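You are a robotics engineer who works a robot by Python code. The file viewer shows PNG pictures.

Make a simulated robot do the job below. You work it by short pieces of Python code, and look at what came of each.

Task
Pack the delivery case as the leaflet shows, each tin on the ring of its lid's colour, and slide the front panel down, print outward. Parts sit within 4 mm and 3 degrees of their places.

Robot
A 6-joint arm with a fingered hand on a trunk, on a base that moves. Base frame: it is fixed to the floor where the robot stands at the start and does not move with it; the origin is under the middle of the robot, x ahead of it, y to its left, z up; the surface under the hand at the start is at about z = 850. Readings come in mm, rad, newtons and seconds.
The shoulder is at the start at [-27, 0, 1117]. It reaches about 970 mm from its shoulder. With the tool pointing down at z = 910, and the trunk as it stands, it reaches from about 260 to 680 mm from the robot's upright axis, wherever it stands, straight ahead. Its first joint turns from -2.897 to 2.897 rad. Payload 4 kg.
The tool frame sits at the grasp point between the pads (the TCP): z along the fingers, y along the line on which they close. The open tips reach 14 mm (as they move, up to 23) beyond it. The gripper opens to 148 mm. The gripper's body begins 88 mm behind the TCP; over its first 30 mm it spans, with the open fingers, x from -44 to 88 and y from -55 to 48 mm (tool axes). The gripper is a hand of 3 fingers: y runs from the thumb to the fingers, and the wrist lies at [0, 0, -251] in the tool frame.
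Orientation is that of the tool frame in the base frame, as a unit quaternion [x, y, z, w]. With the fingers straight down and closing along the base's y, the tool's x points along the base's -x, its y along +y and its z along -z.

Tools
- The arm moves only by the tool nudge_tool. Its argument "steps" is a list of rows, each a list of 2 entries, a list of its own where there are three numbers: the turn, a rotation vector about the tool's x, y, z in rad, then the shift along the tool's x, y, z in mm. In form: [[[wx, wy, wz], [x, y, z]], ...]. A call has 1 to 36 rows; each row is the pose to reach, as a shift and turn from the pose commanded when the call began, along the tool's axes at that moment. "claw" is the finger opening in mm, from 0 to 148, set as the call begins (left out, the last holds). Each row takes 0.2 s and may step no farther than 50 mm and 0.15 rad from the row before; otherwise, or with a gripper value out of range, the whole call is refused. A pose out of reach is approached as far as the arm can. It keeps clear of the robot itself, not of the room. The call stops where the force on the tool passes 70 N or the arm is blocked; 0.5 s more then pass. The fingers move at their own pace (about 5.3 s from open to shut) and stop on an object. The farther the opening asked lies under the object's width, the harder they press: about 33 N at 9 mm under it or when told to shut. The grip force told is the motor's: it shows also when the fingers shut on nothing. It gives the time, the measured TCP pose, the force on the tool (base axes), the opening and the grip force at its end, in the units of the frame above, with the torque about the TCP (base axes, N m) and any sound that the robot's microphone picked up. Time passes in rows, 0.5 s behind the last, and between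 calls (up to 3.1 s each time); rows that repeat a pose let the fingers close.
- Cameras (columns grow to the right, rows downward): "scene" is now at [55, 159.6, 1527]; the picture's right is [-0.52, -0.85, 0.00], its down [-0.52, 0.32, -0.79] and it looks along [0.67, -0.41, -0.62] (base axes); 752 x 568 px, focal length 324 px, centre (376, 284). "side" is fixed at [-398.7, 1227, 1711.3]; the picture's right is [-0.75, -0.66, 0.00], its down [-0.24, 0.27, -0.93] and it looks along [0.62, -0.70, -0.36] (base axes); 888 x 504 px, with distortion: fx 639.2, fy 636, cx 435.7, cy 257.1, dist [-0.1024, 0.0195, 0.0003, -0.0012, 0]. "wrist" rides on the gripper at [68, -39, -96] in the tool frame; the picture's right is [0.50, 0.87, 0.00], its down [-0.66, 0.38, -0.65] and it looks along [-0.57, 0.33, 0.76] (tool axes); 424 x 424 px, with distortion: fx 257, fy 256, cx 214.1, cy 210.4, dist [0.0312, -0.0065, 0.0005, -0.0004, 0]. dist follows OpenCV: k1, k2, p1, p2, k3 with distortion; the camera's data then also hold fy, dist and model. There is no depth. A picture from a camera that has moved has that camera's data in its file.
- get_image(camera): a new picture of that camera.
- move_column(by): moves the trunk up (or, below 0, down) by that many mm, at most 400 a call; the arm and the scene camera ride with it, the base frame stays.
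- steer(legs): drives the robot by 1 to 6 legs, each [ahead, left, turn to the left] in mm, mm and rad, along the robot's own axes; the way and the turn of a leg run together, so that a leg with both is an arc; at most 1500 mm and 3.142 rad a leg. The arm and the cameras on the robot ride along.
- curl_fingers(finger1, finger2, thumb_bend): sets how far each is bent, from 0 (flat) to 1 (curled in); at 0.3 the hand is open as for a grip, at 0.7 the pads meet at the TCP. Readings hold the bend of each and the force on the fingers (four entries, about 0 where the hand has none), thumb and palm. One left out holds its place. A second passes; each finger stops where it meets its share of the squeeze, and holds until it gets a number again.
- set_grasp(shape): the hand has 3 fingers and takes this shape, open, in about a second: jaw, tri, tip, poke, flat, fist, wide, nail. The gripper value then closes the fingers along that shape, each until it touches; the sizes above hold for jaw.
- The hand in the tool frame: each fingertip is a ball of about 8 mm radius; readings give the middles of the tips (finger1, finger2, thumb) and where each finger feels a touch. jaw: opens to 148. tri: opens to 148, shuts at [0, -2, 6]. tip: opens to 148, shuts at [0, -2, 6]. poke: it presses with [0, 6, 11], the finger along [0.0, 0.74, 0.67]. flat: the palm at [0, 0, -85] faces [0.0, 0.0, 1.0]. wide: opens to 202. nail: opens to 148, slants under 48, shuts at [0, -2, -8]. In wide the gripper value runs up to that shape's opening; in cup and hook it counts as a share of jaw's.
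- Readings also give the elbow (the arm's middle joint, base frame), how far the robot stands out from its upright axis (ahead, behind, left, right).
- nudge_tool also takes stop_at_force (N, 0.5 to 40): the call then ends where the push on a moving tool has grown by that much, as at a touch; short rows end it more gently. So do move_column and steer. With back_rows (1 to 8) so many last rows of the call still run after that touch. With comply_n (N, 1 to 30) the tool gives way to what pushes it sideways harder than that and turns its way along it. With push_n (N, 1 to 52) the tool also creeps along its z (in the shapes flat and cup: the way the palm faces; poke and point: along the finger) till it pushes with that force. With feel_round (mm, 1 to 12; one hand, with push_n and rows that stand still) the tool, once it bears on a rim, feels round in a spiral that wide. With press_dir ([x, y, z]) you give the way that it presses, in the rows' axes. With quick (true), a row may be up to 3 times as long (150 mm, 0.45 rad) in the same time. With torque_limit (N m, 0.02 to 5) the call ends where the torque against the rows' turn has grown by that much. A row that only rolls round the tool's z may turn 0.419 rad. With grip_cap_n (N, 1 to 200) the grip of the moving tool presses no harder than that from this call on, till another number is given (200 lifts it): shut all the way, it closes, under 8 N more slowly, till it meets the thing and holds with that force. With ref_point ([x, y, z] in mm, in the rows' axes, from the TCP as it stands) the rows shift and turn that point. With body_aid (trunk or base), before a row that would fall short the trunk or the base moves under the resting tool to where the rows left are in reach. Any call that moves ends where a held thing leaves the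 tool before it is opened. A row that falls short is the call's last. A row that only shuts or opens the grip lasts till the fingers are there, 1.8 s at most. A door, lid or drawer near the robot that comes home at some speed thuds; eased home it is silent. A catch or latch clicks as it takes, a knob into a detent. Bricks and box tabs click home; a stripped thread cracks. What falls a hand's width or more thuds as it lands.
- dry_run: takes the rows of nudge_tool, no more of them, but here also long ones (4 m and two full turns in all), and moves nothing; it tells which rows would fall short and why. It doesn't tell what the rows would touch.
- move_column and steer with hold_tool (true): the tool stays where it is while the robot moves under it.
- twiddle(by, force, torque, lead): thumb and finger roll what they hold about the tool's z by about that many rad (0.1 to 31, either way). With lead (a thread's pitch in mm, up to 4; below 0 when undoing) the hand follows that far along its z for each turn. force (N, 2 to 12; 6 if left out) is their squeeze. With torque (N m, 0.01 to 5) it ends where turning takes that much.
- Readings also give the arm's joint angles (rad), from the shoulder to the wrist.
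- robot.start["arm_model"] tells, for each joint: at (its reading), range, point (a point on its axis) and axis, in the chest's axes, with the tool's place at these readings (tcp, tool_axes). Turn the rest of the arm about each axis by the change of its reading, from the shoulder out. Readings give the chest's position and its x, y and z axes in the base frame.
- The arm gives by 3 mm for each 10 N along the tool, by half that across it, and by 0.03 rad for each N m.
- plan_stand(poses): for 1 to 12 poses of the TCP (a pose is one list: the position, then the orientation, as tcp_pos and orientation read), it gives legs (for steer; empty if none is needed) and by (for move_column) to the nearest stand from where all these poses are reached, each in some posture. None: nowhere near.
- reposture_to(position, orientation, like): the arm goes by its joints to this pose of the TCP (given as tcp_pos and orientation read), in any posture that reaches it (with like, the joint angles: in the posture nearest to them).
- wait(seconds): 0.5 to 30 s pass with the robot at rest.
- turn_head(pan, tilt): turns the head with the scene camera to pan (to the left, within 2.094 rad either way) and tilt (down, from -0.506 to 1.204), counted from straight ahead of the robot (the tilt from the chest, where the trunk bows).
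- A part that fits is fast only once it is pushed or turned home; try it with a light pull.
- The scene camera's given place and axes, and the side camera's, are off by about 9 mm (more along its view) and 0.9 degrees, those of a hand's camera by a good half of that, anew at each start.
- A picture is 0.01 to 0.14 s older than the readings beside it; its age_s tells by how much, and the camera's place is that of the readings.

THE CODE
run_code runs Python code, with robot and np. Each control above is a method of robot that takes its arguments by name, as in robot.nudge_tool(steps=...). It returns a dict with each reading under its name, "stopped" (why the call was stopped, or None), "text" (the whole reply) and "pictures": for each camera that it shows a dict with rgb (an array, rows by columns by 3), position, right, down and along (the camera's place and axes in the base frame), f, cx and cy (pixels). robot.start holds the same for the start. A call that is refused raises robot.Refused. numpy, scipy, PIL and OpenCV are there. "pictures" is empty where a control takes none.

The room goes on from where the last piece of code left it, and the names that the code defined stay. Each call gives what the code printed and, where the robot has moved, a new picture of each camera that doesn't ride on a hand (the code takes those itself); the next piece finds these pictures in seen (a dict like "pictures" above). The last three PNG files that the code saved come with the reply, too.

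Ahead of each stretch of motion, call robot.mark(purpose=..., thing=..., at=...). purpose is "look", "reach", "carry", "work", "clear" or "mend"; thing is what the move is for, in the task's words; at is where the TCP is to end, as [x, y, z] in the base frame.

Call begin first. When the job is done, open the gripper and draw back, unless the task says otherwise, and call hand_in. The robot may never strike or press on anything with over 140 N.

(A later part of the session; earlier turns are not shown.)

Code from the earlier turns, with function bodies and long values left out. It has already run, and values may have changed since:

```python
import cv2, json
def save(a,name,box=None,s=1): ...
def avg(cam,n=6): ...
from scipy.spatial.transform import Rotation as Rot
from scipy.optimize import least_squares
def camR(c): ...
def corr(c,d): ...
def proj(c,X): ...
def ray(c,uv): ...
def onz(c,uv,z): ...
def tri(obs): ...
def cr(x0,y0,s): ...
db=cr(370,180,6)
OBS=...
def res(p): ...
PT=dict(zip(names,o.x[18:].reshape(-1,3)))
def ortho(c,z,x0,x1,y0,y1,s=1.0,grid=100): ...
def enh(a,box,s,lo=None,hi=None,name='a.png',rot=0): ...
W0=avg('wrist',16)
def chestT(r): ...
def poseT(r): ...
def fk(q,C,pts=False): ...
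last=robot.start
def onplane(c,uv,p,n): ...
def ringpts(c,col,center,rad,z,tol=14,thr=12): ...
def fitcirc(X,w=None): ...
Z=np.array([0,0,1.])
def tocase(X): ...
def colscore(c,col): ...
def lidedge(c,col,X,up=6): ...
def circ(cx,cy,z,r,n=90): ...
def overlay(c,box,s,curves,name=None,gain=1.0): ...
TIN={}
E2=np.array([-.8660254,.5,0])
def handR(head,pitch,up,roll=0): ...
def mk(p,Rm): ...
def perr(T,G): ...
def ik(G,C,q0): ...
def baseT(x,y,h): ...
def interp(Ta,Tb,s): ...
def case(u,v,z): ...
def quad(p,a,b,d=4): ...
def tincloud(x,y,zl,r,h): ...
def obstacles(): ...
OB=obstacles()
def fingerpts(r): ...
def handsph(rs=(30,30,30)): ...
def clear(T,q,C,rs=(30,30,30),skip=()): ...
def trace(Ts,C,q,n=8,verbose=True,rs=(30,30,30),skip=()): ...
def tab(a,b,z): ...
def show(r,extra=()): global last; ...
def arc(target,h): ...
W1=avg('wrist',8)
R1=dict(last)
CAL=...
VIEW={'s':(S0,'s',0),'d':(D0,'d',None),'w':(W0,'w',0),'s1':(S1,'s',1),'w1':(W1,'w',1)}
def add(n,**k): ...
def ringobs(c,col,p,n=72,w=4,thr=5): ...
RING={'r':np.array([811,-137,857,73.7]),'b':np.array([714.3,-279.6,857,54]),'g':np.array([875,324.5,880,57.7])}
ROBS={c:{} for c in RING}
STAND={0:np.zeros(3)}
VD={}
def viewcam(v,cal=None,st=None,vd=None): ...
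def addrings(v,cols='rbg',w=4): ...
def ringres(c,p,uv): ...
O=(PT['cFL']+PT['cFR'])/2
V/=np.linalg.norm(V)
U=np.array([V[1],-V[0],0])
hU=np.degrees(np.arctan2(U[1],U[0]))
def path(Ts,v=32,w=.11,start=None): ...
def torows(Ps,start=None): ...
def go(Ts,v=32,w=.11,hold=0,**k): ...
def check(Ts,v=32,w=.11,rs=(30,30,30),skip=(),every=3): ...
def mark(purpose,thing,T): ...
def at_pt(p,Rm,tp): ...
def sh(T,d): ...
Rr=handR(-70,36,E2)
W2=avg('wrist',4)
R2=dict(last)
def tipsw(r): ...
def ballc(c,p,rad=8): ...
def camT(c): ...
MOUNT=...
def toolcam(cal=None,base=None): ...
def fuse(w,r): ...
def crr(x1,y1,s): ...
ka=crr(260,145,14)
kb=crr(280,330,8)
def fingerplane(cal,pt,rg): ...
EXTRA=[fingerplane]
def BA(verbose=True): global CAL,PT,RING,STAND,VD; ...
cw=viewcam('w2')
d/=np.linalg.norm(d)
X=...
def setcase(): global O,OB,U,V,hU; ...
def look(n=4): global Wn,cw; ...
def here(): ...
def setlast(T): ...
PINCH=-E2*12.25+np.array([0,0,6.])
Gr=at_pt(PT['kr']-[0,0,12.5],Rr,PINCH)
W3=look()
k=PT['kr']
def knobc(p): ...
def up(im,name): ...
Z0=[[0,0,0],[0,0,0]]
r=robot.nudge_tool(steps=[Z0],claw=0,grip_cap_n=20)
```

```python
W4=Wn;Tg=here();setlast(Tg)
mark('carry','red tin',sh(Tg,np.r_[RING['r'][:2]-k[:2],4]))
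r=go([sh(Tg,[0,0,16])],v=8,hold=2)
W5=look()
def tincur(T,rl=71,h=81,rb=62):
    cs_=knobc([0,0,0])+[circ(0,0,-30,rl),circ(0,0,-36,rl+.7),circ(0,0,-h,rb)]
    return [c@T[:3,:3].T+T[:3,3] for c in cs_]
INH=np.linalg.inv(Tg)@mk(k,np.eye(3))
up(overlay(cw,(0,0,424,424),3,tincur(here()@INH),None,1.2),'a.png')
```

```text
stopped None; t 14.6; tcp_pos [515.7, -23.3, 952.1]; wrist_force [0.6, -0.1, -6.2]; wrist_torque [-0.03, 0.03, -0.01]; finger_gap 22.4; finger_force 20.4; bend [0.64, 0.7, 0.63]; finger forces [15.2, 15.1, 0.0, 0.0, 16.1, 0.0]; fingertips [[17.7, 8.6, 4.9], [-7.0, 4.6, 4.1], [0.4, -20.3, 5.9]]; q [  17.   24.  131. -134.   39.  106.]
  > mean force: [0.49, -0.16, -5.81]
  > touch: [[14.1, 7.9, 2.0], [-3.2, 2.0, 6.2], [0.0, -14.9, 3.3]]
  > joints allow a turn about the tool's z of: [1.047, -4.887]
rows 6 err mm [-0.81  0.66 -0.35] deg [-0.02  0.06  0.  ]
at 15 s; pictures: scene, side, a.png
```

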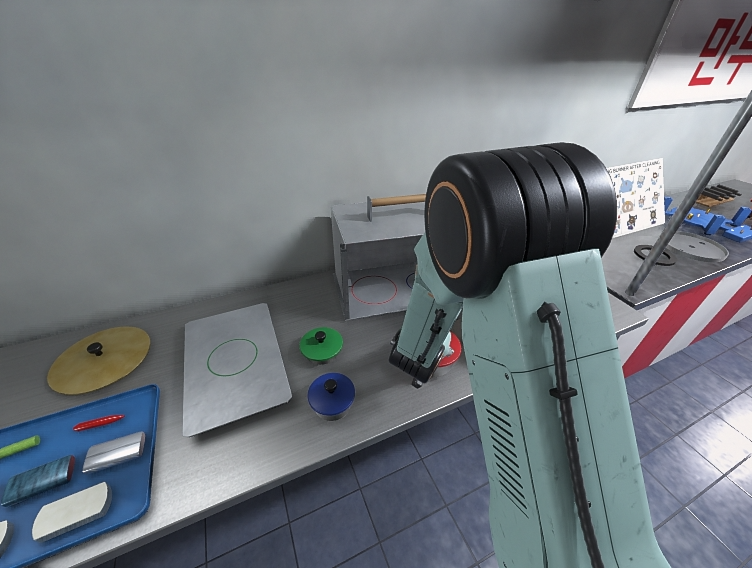

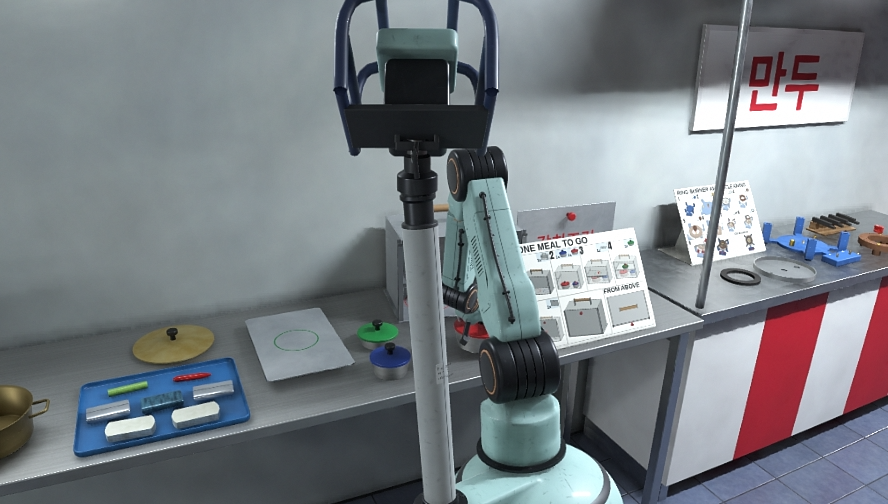

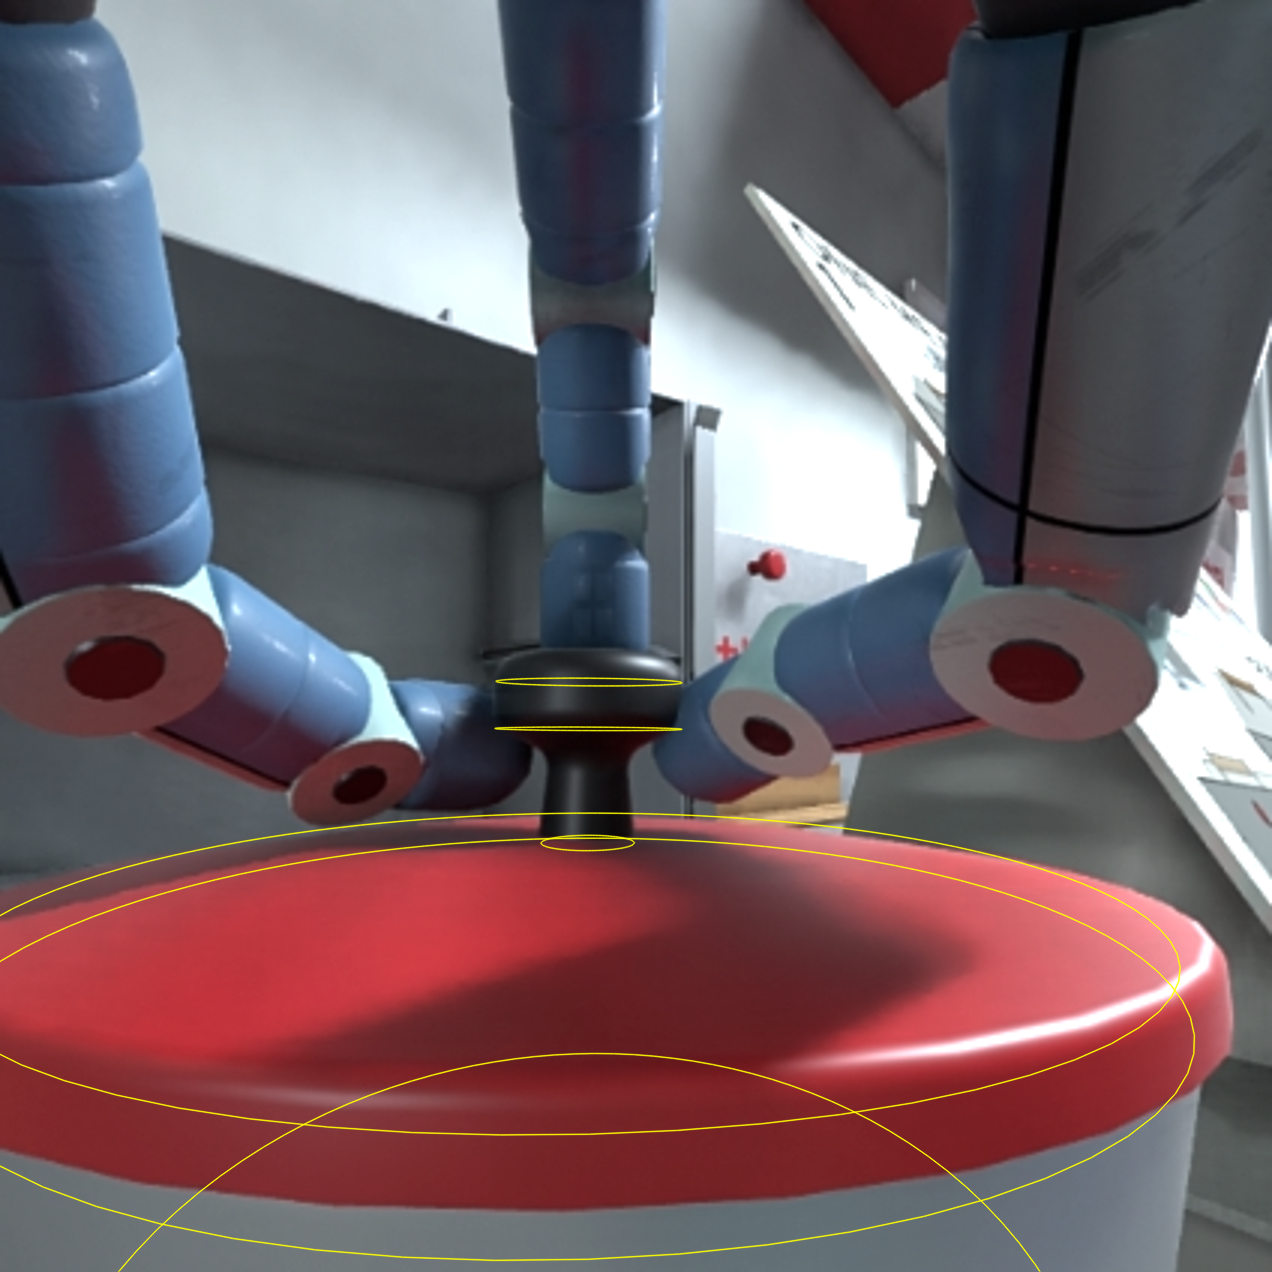

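```python
from scipy.spatial import ConvexHull
def chroma(c,col):
    a=c['rgb'].astype(np.float32);i='rgb'.index(col)
    return (a[...,i]-np.max(np.delete(a,i,2),2))/(a[...,i]+12)
def lidcontour(c,col,thr=None,upf=3):
    s=cv2.resize(chroma(c,col),None,fx=upf,fy=upf,interpolation=cv2.INTER_CUBIC)
    thr={'r':.27,'b':.38,'g':.22}[col] if thr is None else thr
    cs_,_=cv2.findContours((s>thr).astype(np.uint8),cv2.RETR_EXTERNAL,cv2.CHAIN_APPROX_NONE);big=max(cs_,key=cv2.contourArea)
    hull=cv2.convexHull(big);p=big[::8,0]
    keep=np.array([cv2.pointPolygonTest(hull,(float(a),float(b)),True)<3.5 for a,b in p])&(p.min(1)>4)&(p[:,0]<s.shape[1]-5)&(p[:,1]<s.shape[0]-5)
    return (p[keep]+.5)/upf
def lidmodel(R,zl,zu):
    return np.vstack([circ(0,0,z,r,73)[:-1] for r,z in((R,zl),(R,zu-1.5),(R-1.5,zu),(R*.5,(zu+3*-25.4)/4),(7,-25.4))])
def hulld(uv,pts):
    eq=ConvexHull(uv).equations;return (pts@eq[:,:2].T+eq[:,2]).max(1)
def lidres(c,T,par,pts):
    X=lidmodel(*par)@T[:3,:3].T+T[:3,3];Rc=camR(c);p=(X-c['position'])@Rc;d=ray(c,pts)@Rc
    return hulld(p[:,:2]/p[:,2:],d[:,:2]/d[:,2:])*c['f']
c2=viewcam('w2');c3=corr(W3,CAL['w']);e2=lidcontour(c2,'r');e3=lidcontour(c3,'r')
o=least_squares(lambda p:np.r_[lidres(c2,mk(k+np.r_[p[3:5],0],np.eye(3)),p[:3],e2),lidres(c3,mk(k+np.r_[p[3:5],0]+p[5:8],np.eye(3)),p[:3],e3),p[3:5]/.5,p[5:8]/.5],[72,-36,-30,0,0,0,0,0],loss='soft_l1');print(o.x,np.median(abs(o.fun)))
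LID={'r':o.x[:3]}
def fittin(c,col,T0,wpos=.3,wrot=1.):
    e=lidcontour(c,col)
    def Tp(p): return mk(T0[:3,3]+p[:3],Rot.from_rotvec(np.r_[p[3:5],0]/57.3).as_matrix()@T0[:3,:3])
    o=least_squares(lambda p:np.r_[lidres(c,Tp(p),LID[col],e),p[:3]*wpos,p[3:]*wrot*.1],np.zeros(5),loss='soft_l1');print('fit',o.x,len(e),np.median(abs(o.fun)).round(2));return Tp(o.x)
for w_ in(W3,W4,W5):
    Th=camT(w_)@np.linalg.inv(MOUNT);Tt=fittin(corr(w_,CAL['w']),'r',Th@INH)
def tincur(T,col):
    R,zl,zu=LID[col];h=PT['k'+col][2]-853.3
    return [c@T[:3,:3].T+T[:3,3] for c in knobc([0,0,0])+[circ(0,0,zu,R-1.5),circ(0,0,zl,R),circ(0,0,-h,R-10)]]
up(overlay(cw,(0,0,424,424),3,tincur(Tt,'r'),None,1.2),'a.png')
```

```text
[ 72.02 -36.2  -29.38  -0.22   0.     1.28   0.4    0.14] 0.33382165268026454
fit [ -0.58  22.91  17.98   0.78 -10.88] 192 2.08
fit [-0.43  3.75  2.82 -0.08 -1.42] 190 0.46
fit [-0.88  0.83  0.4   3.08  1.39] 245 0.35
at 15 s; pictures: a.png
```

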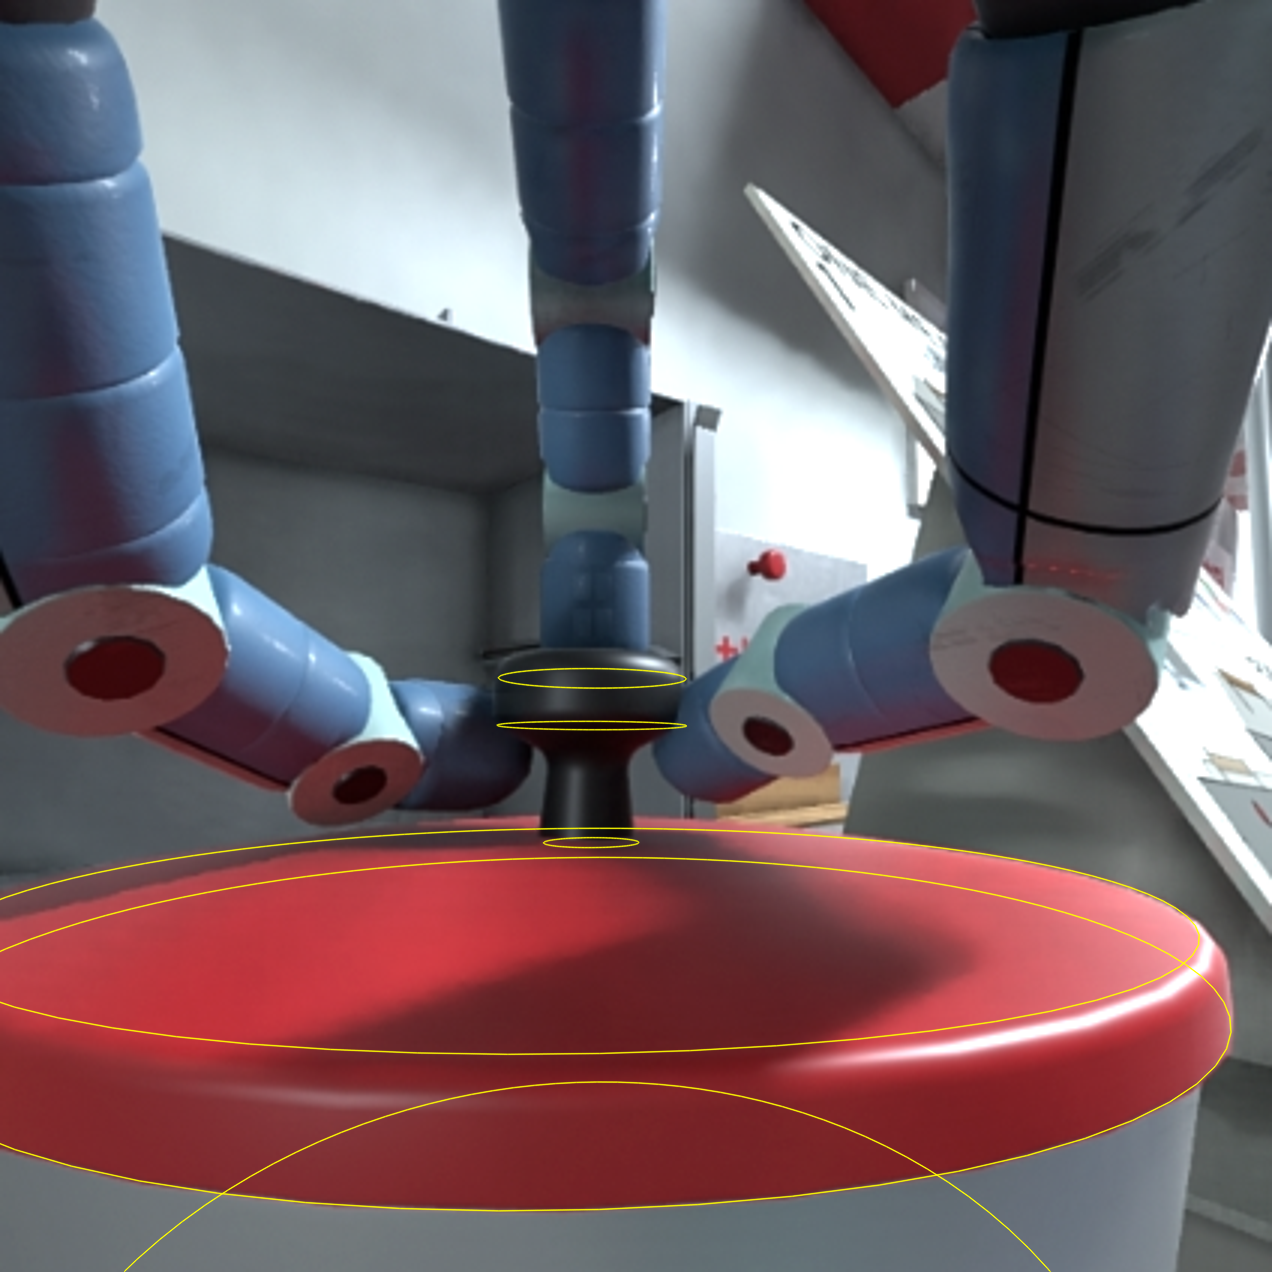

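```python
def edgesearch(s,uv,nr,w,sign=-1,ming=.02):
    ds=np.arange(-w-1,w+1.01,.25);out=[]
    for a,b in zip(uv,nr):
        q=a+ds[:,None]*b-.5
        if min(a)<2 or a[0]>s.shape[1]-2 or a[1]>s.shape[0]-2: continue
        v=cv2.remap(s,q[None,:,0].astype(np.float32),q[None,:,1].astype(np.float32),cv2.INTER_LINEAR,borderMode=cv2.BORDER_REPLICATE)[0]
        g=(v[8:]-v[:-8]);g=abs(g) if sign==0 else g*sign;i=g.argmax()
        if g[i]<ming or i in(0,len(g)-1): continue
        j=np.arange(max(i-6,0),min(i+7,len(g)));ww=np.maximum(g[j]-.6*g[i],0);out.append(a+b*(ww@ds[j+4])/ww.sum())
    return np.array(out).reshape(-1,2)
def outline(c,X,step=5):
    Rc=camR(c);p=(X-c['position'])@Rc;n=p[:,:2]/p[:,2:];h=n[ConvexHull(n).vertices];h=np.vstack([h,h[:1]]);L=np.r_[0,np.cumsum(np.linalg.norm(np.diff(h,axis=0),axis=1))]
    t=np.arange(0,L[-1],step/c['f']);f_=lambda t:np.c_[np.interp(t%L[-1],L,h[:,0]),np.interp(t%L[-1],L,h[:,1]),np.ones(len(t))]
    m=abs(f_(t)[:,:2]).max(1)<1.25;t=t[m];P_=lambda t:proj(c,f_(t)@Rc.T+c['position'])
    uv=P_(t);d=P_(t+.002)-P_(t-.002);d/=np.linalg.norm(d,axis=1)[:,None];return uv,np.c_[d[:,1],-d[:,0]]
def tf(T,X): return np.atleast_2d(X)@T[:3,:3].T+T[:3,3]
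def lidedges(c,col,T,par,w,step=5):
    uv,nr=outline(c,tf(T,lidmodel(*par)),step);return edgesearch(colscore(c,col),uv,nr,w,-1,12)
STEM=np.vstack([circ(0,0,-25,6.9,37),circ(0,0,-15,5.8,37)])
def stemres(c,T,pts):
    if len(pts)==0: return np.zeros(0)
    Rc=camR(c);p=(tf(T,STEM)-c['position'])@Rc;d=ray(c,pts)@Rc;return hulld(p[:,:2]/p[:,2:],d[:,:2]/d[:,2:])*c['f']
def fittin(c,col,T0,wpos=.5,wrot=1.,ws=(25,8,3),step=5):
    def Tp(p): return mk(T0[:3,3]+p[:3],Rot.from_rotvec(np.r_[p[3:5],0]/57.3).as_matrix()@T0[:3,:3])
    p=np.zeros(5)
    for w in ws:
        e=lidedges(c,col,Tp(p),LID[col],w,step)
        o=least_squares(lambda p:np.r_[lidres(c,Tp(p),LID[col],e),np.tile(p[:3]*wpos/4,16),np.tile(p[3:]*wrot*.1/4,16)],p,loss='soft_l1' if w>4 else 'cauchy',f_scale=1 if w>4 else .6);p=o.x
    print('fit',o.x,len(e),np.median(abs(o.fun[:len(e)])).round(2));return Tp(o.x)
e2=lidedges(c2,'r',mk(k,np.eye(3)),LID['r'],4);e3=lidedges(c3,'r',mk(k,np.eye(3)),LID['r'],5)
o=least_squares(lambda p:np.r_[lidres(c2,mk(k+np.r_[p[3:5],0],np.eye(3)),p[:3],e2),lidres(c3,mk(k+np.r_[p[3:5],0]+p[5:8],np.eye(3)),p[:3],e3),p[3:5]/.5,p[5:8]/.5],[72,-36,-30,0,0,0,0,0],loss='soft_l1');print(o.x,np.median(abs(o.fun)));LID['r']=o.x[:3]
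for w_ in(W3,W4,W5):
    Th=camT(w_)@np.linalg.inv(MOUNT);Tt=fittin(corr(w_,CAL['w']),'r',Th@INH)
INH=np.linalg.inv(here())@Tt
def handfor(p,head):
    # hand pose that holds the tin level with its knob top at p
    Hh=np.linalg.inv(INH);z=Hh[:3,2];return mk(p,Rot.from_rotvec([0,0,np.radians(head)-np.arctan2(z[1],z[0])]).as_matrix())@Hh
ZT=853.3;ZF=856.8;HT={c_:PT['k'+c_][2]-ZT for c_ in 'rbg'}
setlast(here())
way=[handfor(case(-70,62,ZF+HT['r']+14),-64),handfor(np.r_[RING['r'][:2],ZF+HT['r']+7],-57)]
print(tocase(RING['r'][:3]),tocase(RING['b'][:3]));check(way,v=26,skip=('r',))
```

```text
[ 71.96 -36.27 -29.69  -0.09   0.07   1.     0.41   0.24] 0.21101340586523262
fit [-0.02  0.41  0.44 -0.12 -0.09] 136 0.23
fit [-0.6   1.19  0.73 -0.04  0.09] 103 0.24
fit [-1.29 -1.24 -1.28  3.41  2.42] 157 0.46
[[111.37  75.47 857.25]] [[109.58 -95.08 857.23]]
1 [  14.   27.  124. -130.   39.  102.] err 0.0 min5 39 step 3  {}
2 [  12.   33.  112. -127.   36.   96.] err 0.0 min5 36 step 4  {}
3 [  13.   39.   97. -122.   31.   87.] err 0.0 min5 31 step 5  {'case': 49}
4 [  14.   47.   79. -110.   25.   71.] err 0.0 min5 25 step 7  {'case': 22}
5 [ 14.  55.  64. -93.  21.  50.] err 0.0 min5 21 step 8  {'case': 7}
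15 every row is in reach
fingertips at the last pose, as now bent (base frame): [[829.0, -132.0, 938.0], [820.0, -149.0, 955.0], [801.0, -151.0, 938.0]]
at 15 s; pictures: scene, side
```

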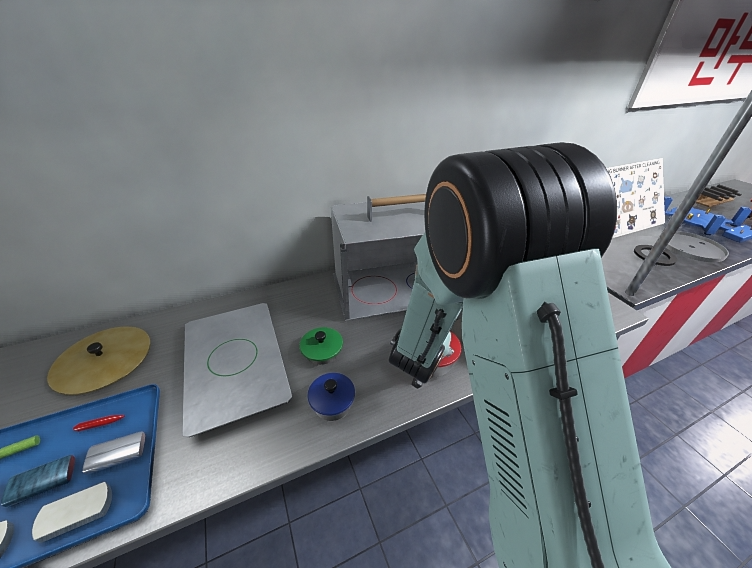

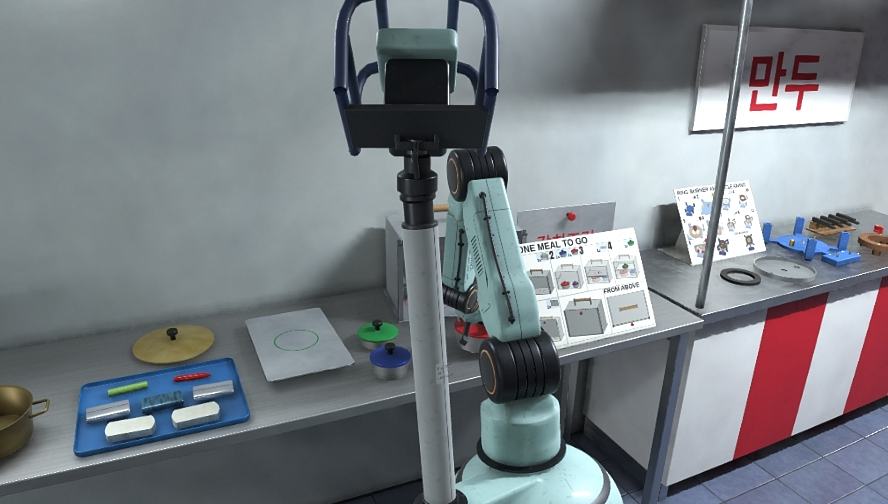

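```python
HEAD=np.vstack([circ(0,0,z,r,49) for r,z in((11.6,.6),(13.3,-.4),(13.9,-2.2),(13.9,-8.3),(13,-9.8))])
def gray(c): return c['rgb'].astype(np.float32).mean(2)
def hullres(c,X,pts):
    if len(pts)==0: return np.zeros(0)
    Rc=camR(c);p=(X-c['position'])@Rc;d=ray(c,pts)@Rc;return hulld(p[:,:2]/p[:,2:],d[:,:2]/d[:,2:])*c['f']
def knobedges(c,T,w):
    g=c['rgb'].astype(np.float32).max(2);upv=np.diff(proj(c,tf(T,[[0,0,-20],[0,0,0]])),axis=0)[0];upv/=np.linalg.norm(upv)
    uv,nr=outline(c,tf(T,HEAD),1.5);m=nr@upv>.5;eh=edgesearch(g,uv[m],nr[m],w,1,8)
    uv,nr=outline(c,tf(T,STEM),1.5);m=abs(nr@upv)<.3;es=edgesearch(g,uv[m],nr[m],w,1,8);return eh,es
def fittin(c,col,T0,ws=(25,8,3),step=5,knob=True):
    def Tp(p): return mk(T0[:3,3]+p[:3],Rot.from_rotvec(np.r_[p[3:5],0]/57.3).as_matrix()@T0[:3,:3])
    p=np.zeros(5)
    for w in ws:
        e=lidedges(c,col,Tp(p),LID[col],w,step);eh,es=knobedges(c,Tp(p),min(w,6)) if knob else([],[])
        o=least_squares(lambda p:np.r_[lidres(c,Tp(p),LID[col],e),hullres(c,tf(Tp(p),HEAD),eh),hullres(c,tf(Tp(p),STEM),es),np.tile(p[:3]*.3/4,16),np.tile(p[3:]*.1/4,16)],p,loss='soft_l1' if w>4 else 'cauchy',f_scale=1 if w>4 else .6);p=o.x
    T=Tp(p);print('fit',p,len(e),len(eh),len(es),np.median(abs(o.fun[:len(e)])).round(2),'tilt deg',np.degrees(T[:2,2]));return T
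for w_ in(W3,W4): fittin(corr(w_,CAL['w']),'r',mk(k,np.eye(3)))
Tt=fittin(cw,'r',here()@INH);INH=np.linalg.inv(here())@Tt
way=[handfor(case(-70,62,ZF+HT['r']+14),-62),handfor(np.r_[RING['r'][:2],ZF+HT['r']+7],-51)]
trace([poseT(last)]+way,chestT(last),np.array(last['joint angles']),8,skip=('r',))
```

```text
fit [ 0.93  0.47  0.26 -0.03 -0.01] 135 28 30 0.23 tilt deg [-0.01  0.03]
fit [-0.54  1.49  0.97 -0.07 -0.11] 144 20 31 0.18 tilt deg [-0.11  0.07]
fit [ 0.5   3.09  2.    0.03 -1.07] 134 41 28 0.33 tilt deg [ 1.38 -3.47]
1 [  13.   34.  109. -130.   34.   95.] err 0.0 min5 34 step 3  {}
2 [  16.   54.   65. -104.   14.   56.] err 0.0 min5 14 step 11  {'case': 24, 'tab': 59}
at 15 s; pictures: none, as the robot has not moved
```

```python
mark('carry','red tin',sh(way[-1],[0,0,-7]))
r=go(way,v=26,hold=2)
W6=look();S6=avg('scene',6);cs=corr(S6,CAL['s'])
Tt=fittin(cw,'r',here()@INH);print(tf(Tt,[0,0,-HT['r']])-RING['r'][:3])
def casecur():
    L=lambda *p:np.vstack([np.linspace(case(*a),case(*b),8) for a,b in zip(p[:-1],p[1:])])
    return [L((0,182.6,1109.3),(0,-182.6,1109.3)),L((0,-180.5,1107),(0,-180.5,ZF)),L((0,180.5,1107),(0,180.5,ZF)),L((0,-180.5,ZF),(230,-180.5,ZF),(230,-180.5,1107),(0,-180.5,1107)),L((230,-180.5,ZF),(230,180.5,ZF),(230,180.5,1107),(230,-180.5,1107))]
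cur=tincur(Tt,'r')+[circ(*RING['r']),circ(*RING['b'])]+casecur()
up(overlay(cw,(0,0,424,424),3,cur,None,1.2),'a.png');overlay(cs,(325,190,485,330),8,cur,'b.png',1.3);
```

```text
stopped None; t 18.1; tcp_pos [816.5, -145.3, 949.9]; wrist_force [0.6, -0.7, -7.0]; wrist_torque [-0.07, -0.03, 0.01]; finger_gap 23.2; finger_force 20.1; bend [0.64, 0.7, 0.63]; finger forces [16.2, 17.1, 0.0, 0.0, 16.3, 0.0]; fingertips [[16.1, 9.8, 4.9], [-8.0, 5.1, 5.4], [0.7, -18.3, 3.7]]; q [  16.   54.   65. -104.   14.   56.]
  > mean force: [-0.17, -0.09, -6.34]
  > touch: [[11.3, 8.9, 2.3], [-3.9, 3.3, 5.6], [0.6, -13.8, 1.1]]
  > joints allow a turn about the tool's z of: [2.094, -4.014]
rows 17 err mm [0.33 0.29 3.31] deg [-0.06 -0.32 -0.06]
fit [0.53 0.75 2.   5.85 3.26] 125 41 28 0.31 tilt deg [ 2.99 -5.77]
[[-3.26  9.38 12.04]]
at 18 s; pictures: scene, side, a.png, b.png
```

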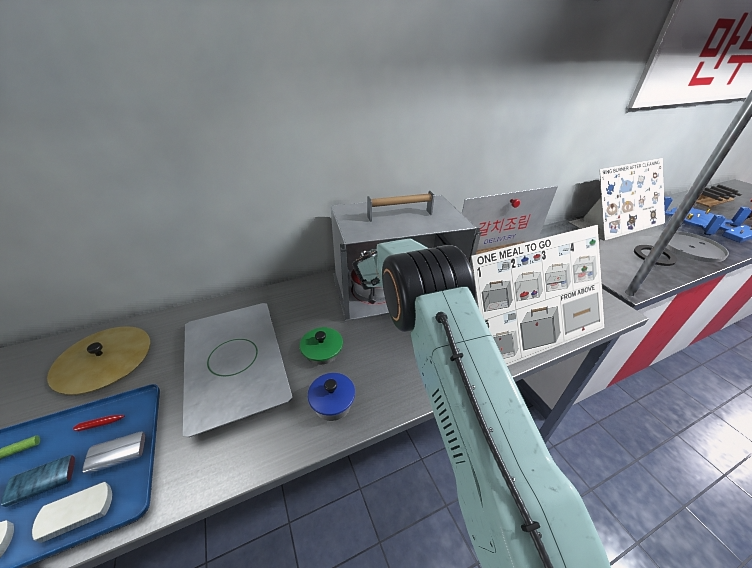

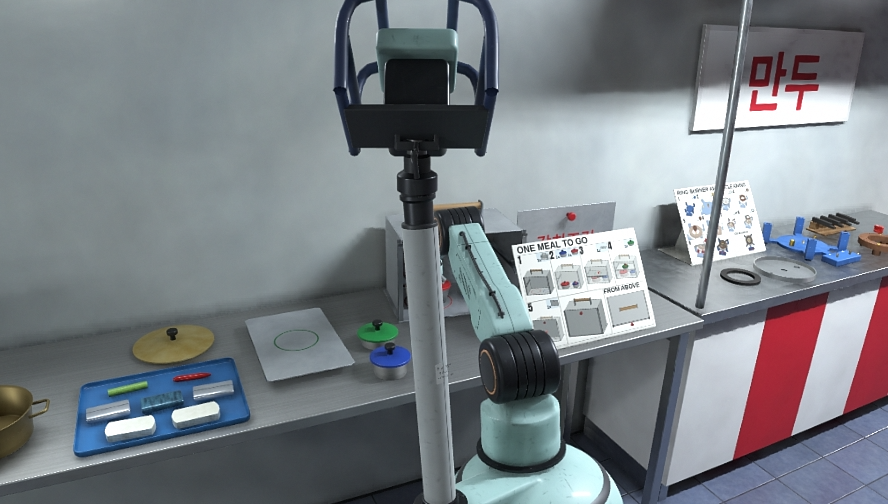

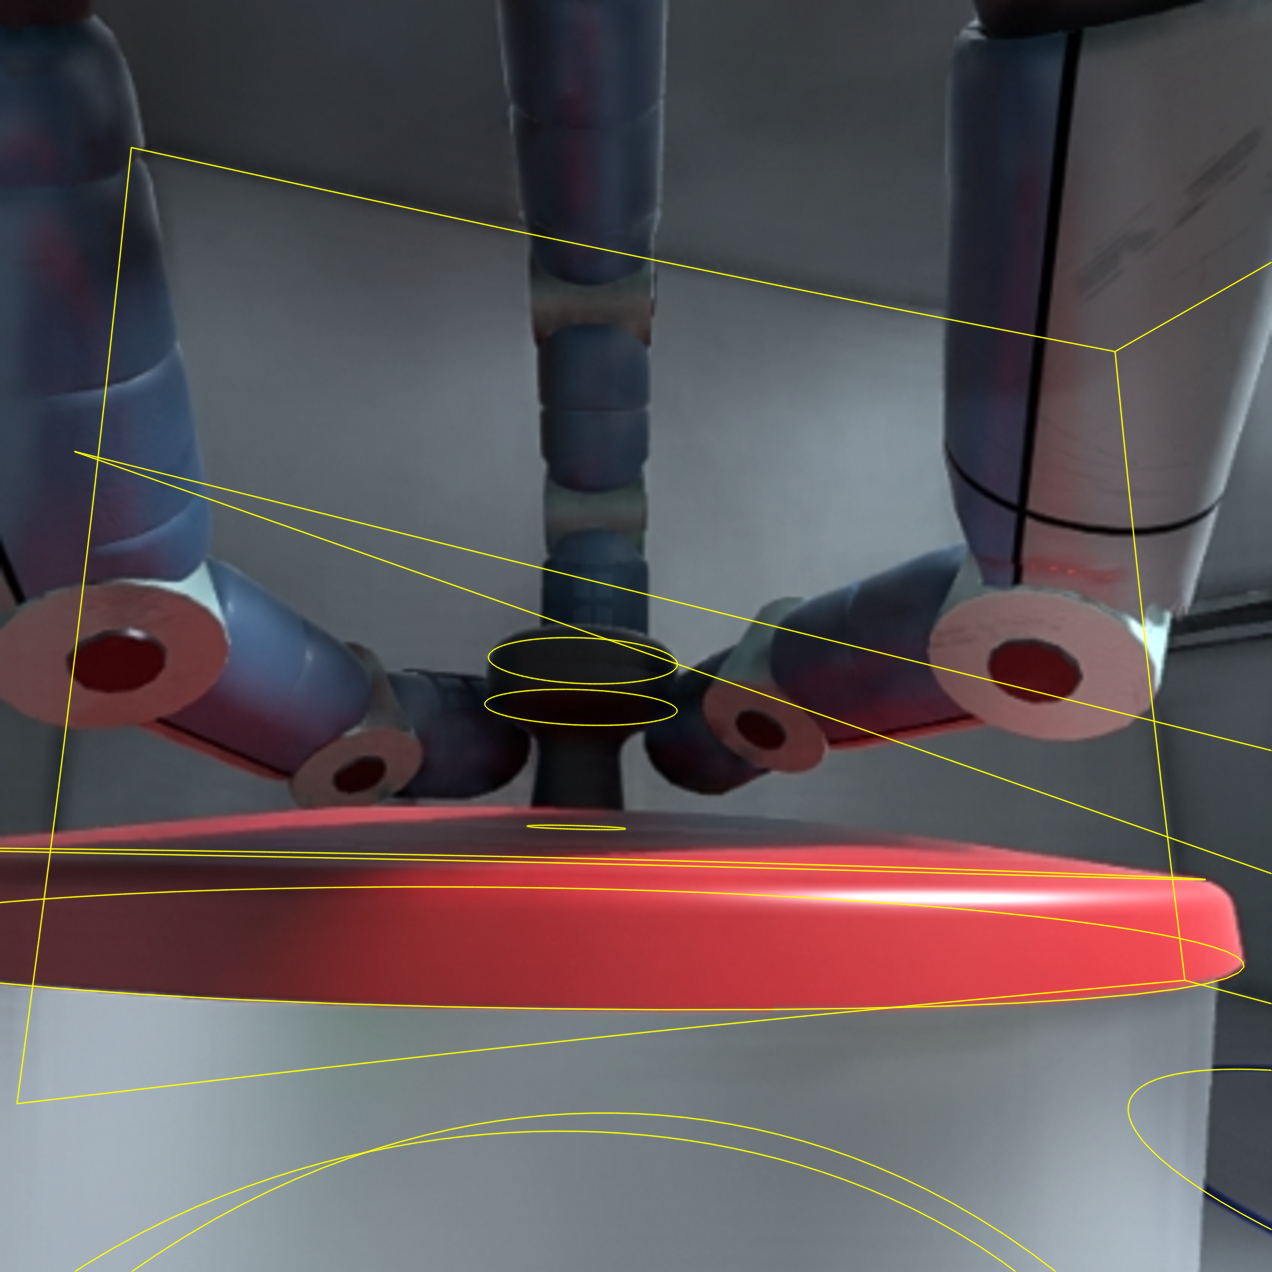

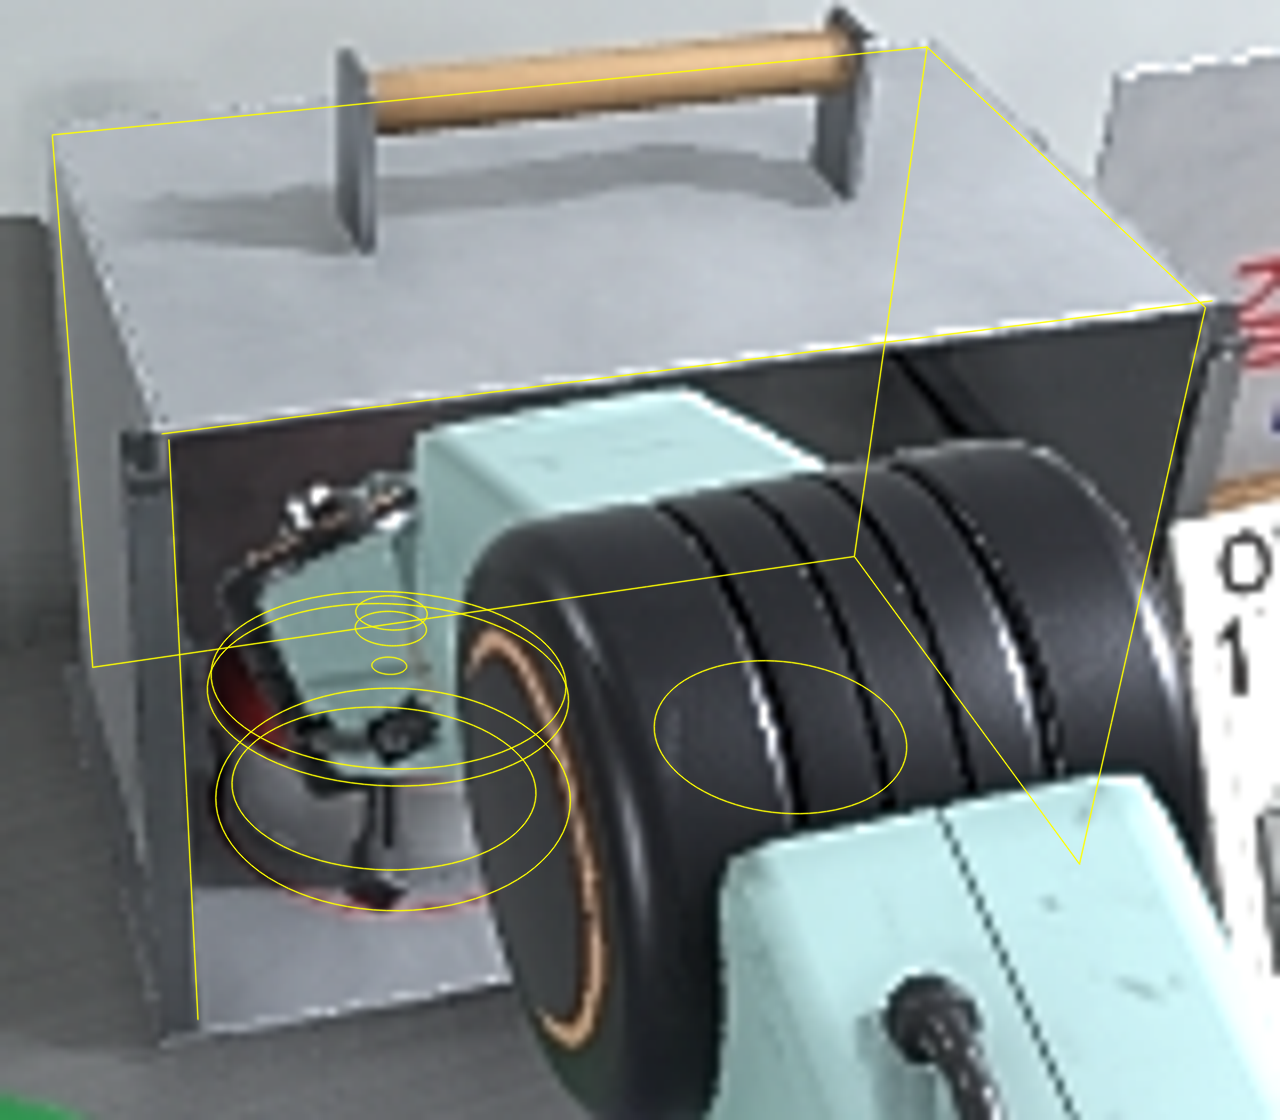

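```python
setlast(here());pc=tf(Tt,[0,0,-12])[0];d=np.r_[RING['r'][:2],ZF+HT['r']-12]-pc;print(d)
G=sh(here(),d+[0.3,-0.4,-1.5])
mark('carry','red tin',G)
r=go([G],v=4,hold=2,stop_at_force=10)
W7=look();S7=avg('scene',6);cs=corr(S7,CAL['s'])
Tt=fittin(cw,'r',mk(np.r_[RING['r'][:2],ZF+HT['r']],np.eye(3)));print(tf(Tt,[0,0,-HT['r']])-RING['r'][:3])
cur=tincur(Tt,'r')+[circ(*RING['r']),circ(*RING['b'])]
up(overlay(cw,(0,0,424,424),3,cur,None,1.2),'a.png');overlay(cs,(325,190,485,330),8,cur,'b.png',1.3);
```

```text
[ -0.35  -2.41 -12.04]
stopped stopped in row 6: the force on the tool changed by as much as was asked; the commanded pose now lies on the row's line, as far along as the tool got; t 19.8; tcp_pos [815.6, -147.1, 940.5]; wrist_force [0.9, 0.2, -1.9]; wrist_torque [-0.18, -0.05, -0.01]; finger_gap 23.7; finger_force 19.9; bend [0.65, 0.7, 0.63]; finger forces [17.2, 18.9, 0.0, 0.1, 15.2, 0.0]; fingertips [[15.5, 9.9, 4.9], [-9.5, 4.9, 3.7], [0.1, -16.7, 4.1]]; q [  16.   55.   65. -107.   15.   58.]
  > touch: [[11.6, 8.9, 1.7], [-3.9, 2.8, 4.2], [-0.2, -13.6, -0.1]]
  > joints allow a turn about the tool's z of: [1.92, -4.014]
  > stopped in row 6: the force on the tool changed by as much as was asked; the commanded pose now lies on the row's line, as far along as the tool got
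rows 8 err mm [-0.96  0.84  4.47] deg [-0.27  0.01 -0.06]
fit [-0.26 -0.25  4.    0.27  0.34] 148 42 30 0.48 tilt deg [ 0.34 -0.27]
[[-0.73  0.14  3.56]]
at 20 s; pictures: scene, side, a.png, b.png
```

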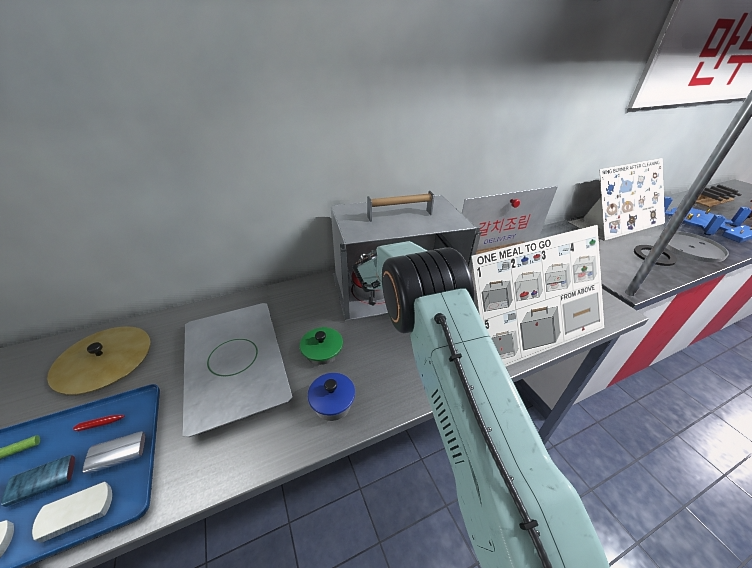

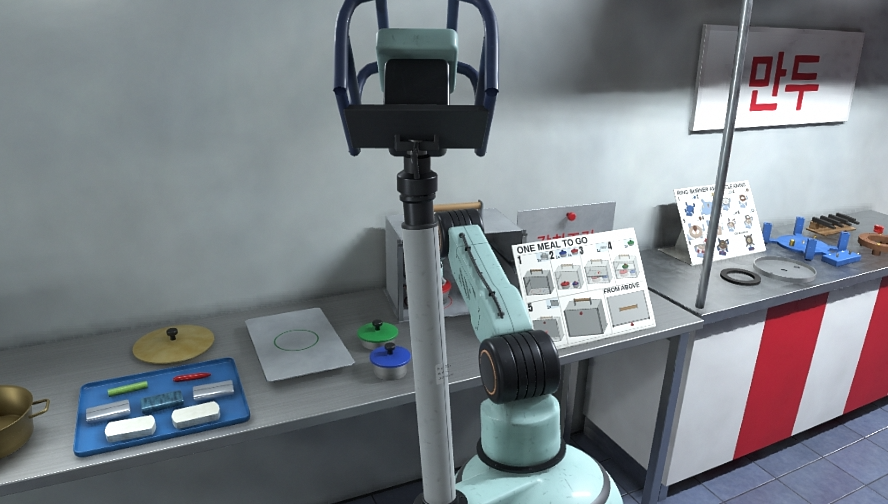

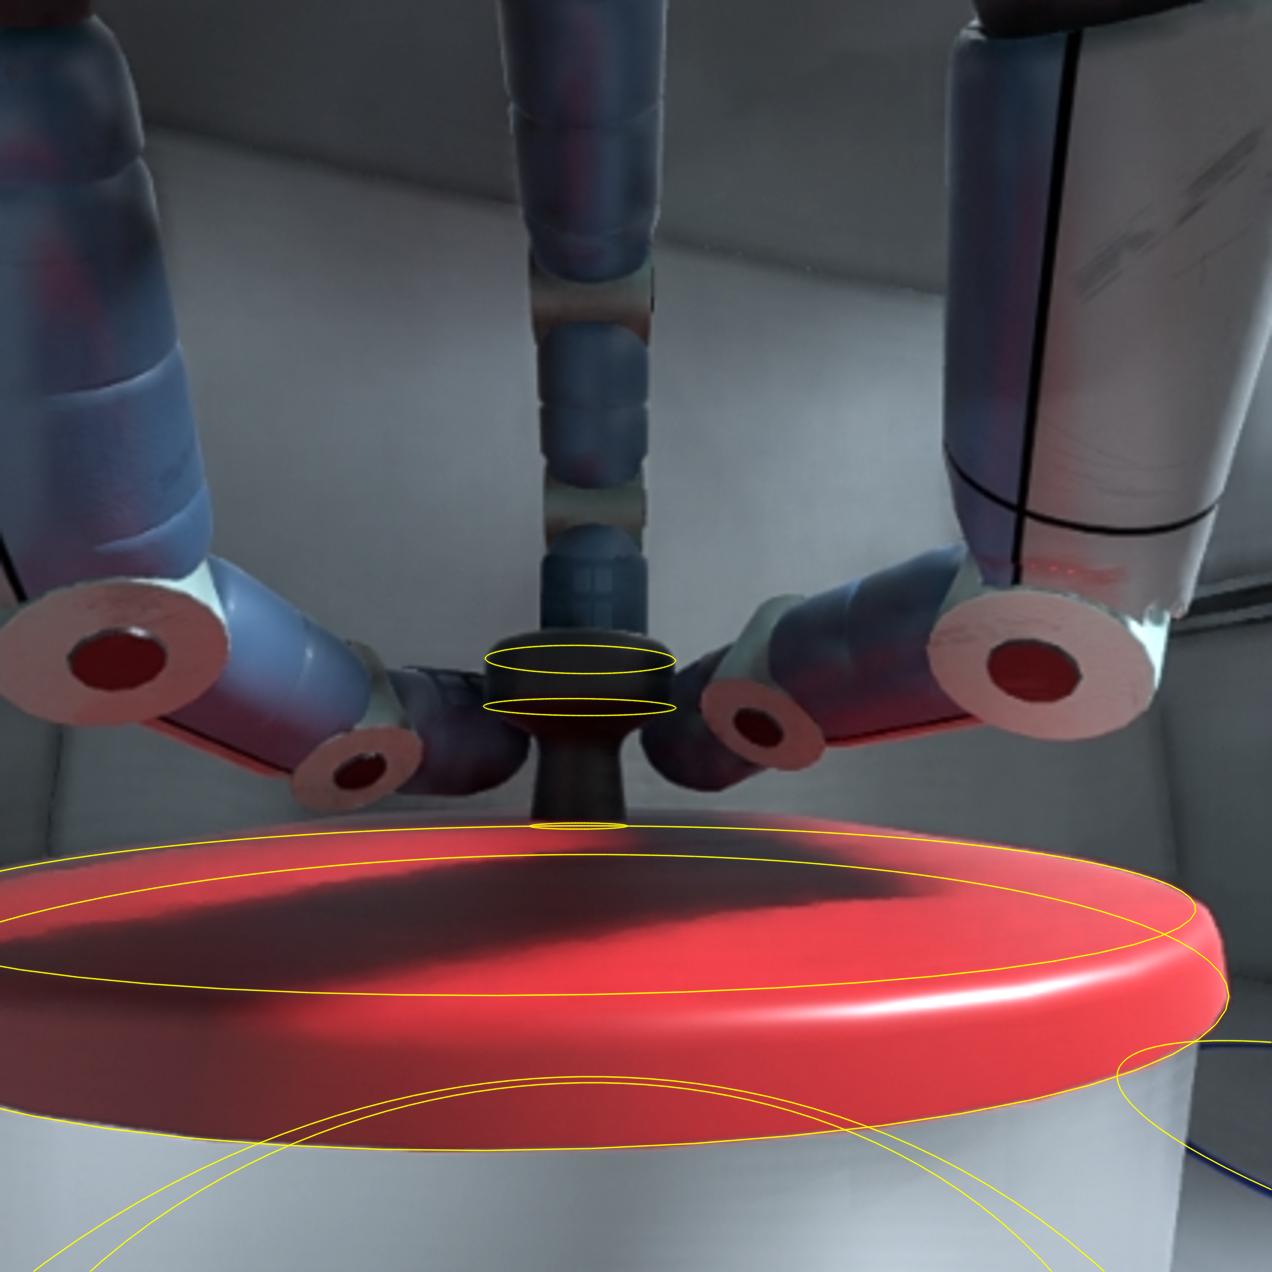

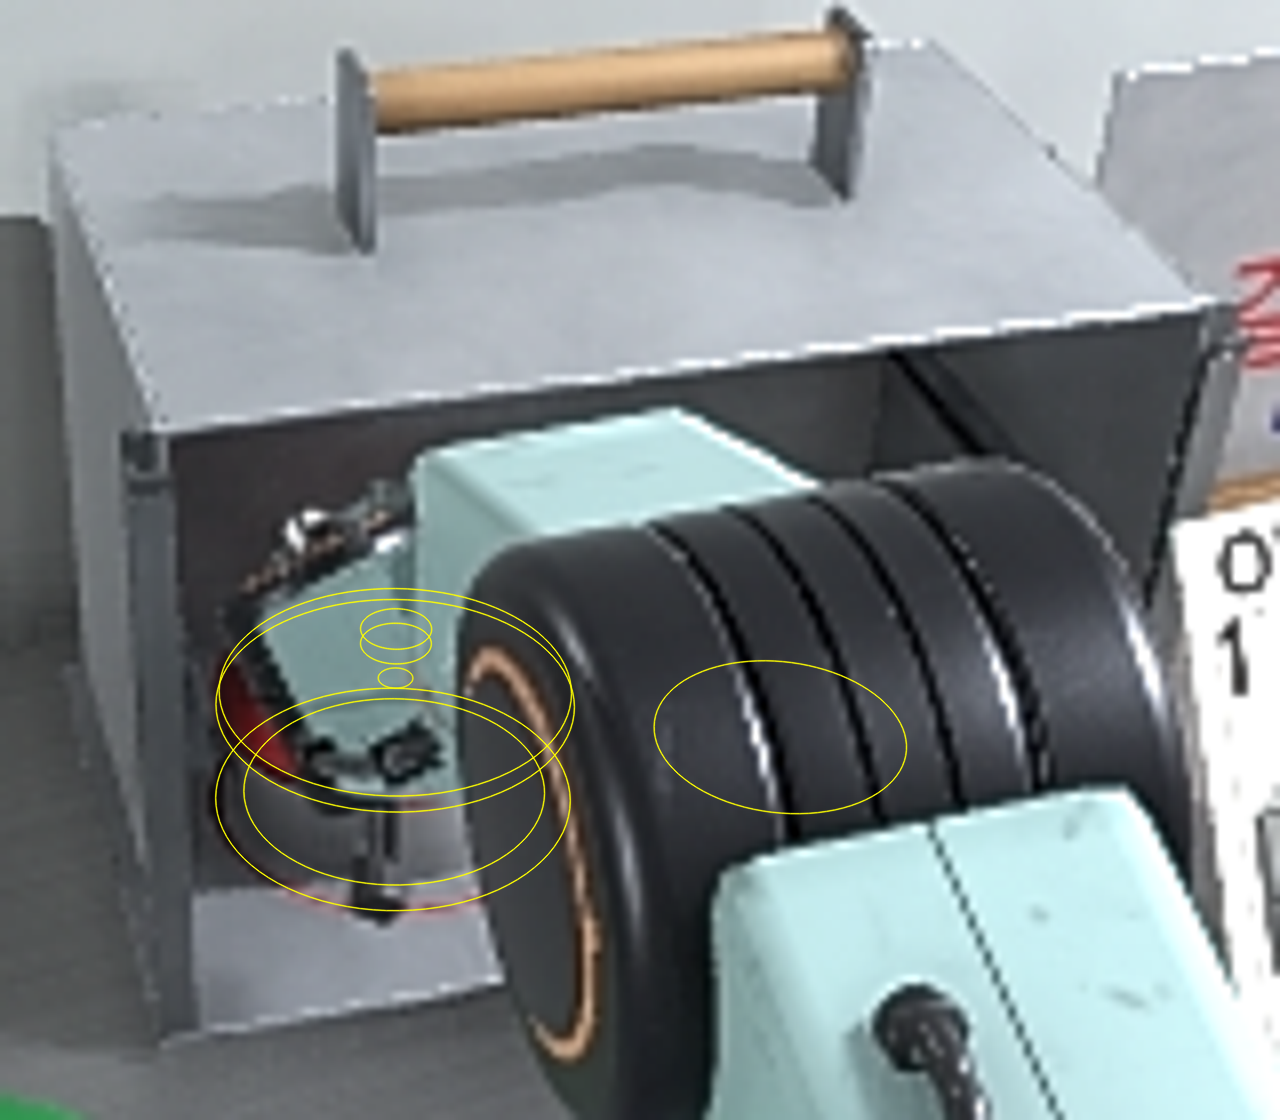

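```python
def release(lift=2.5,claw=45):
    T=here();setlast(T)
    r=robot.nudge_tool(steps=torows([sh(T,[0,0,lift*s]) for s in(0,0,.1,.4,.8,1)]),claw=claw);show(r);look();setlast(here())
def flat(T): d=T[:3,2].copy();d[2]=0;return d/np.linalg.norm(d)
T=here();out=mk(case(-25,95,985),handR(-54,40,E2))
mark('clear','red tin',out)
release()
Tt=fittin(cw,'r',Tt);print(tf(Tt,[0,0,-HT['r']])-RING['r'][:3])
up(overlay(cw,(0,0,424,424),2,tincur(Tt,'r'),None,1.2),'a.png')
if max(last['finger forces'])<1:
    T=here();way=[sh(T,-flat(T)*35+Z*6),out]
    trace([T]+way,chestT(last),np.array(last['joint angles']),8,skip=('r',))
    r=go(way,v=25)
    W8=look();S8=avg('scene',6)
    Tt=fittin(cw,'r',Tt,ws=(6,3),step=3);print(tf(Tt,[0,0,-HT['r']])-RING['r'][:3])
    up(overlay(cw,(0,0,424,424),3,tincur(Tt,'r')+[circ(*RING['r']),circ(*RING['b'])],None,1.2),'b.png')
```

```text
stopped None; t 22.2; tcp_pos [815.5, -145.8, 944.5]; wrist_force [0.2, 0.8, 2.0]; wrist_torque [0.0, 0.0, 0.0]; finger_gap 46.4; finger_force 0.0; bend [0.58, 0.58, 0.57]; finger forces [0.1, 0.0, 0.0, 0.0, 2.2, 0.0]; fingertips [[25.8, 15.4, 5.9], [-26.0, 15.2, 4.9], [0.3, -30.2, 4.3]]; q [  17.   55.   65. -104.   14.   56.]
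  > touch: [-, -, [5.1, -32.0, 13.4]]
  > joints allow a turn about the tool's z of: [2.094, -4.014]
fit [ 1.05  0.14  1.26 -0.07 -0.27] 150 41 28 0.31 tilt deg [ 0.07 -0.2 ]
[[0.69 0.18 4.81]]
at 22 s; pictures: scene, side, a.png
```

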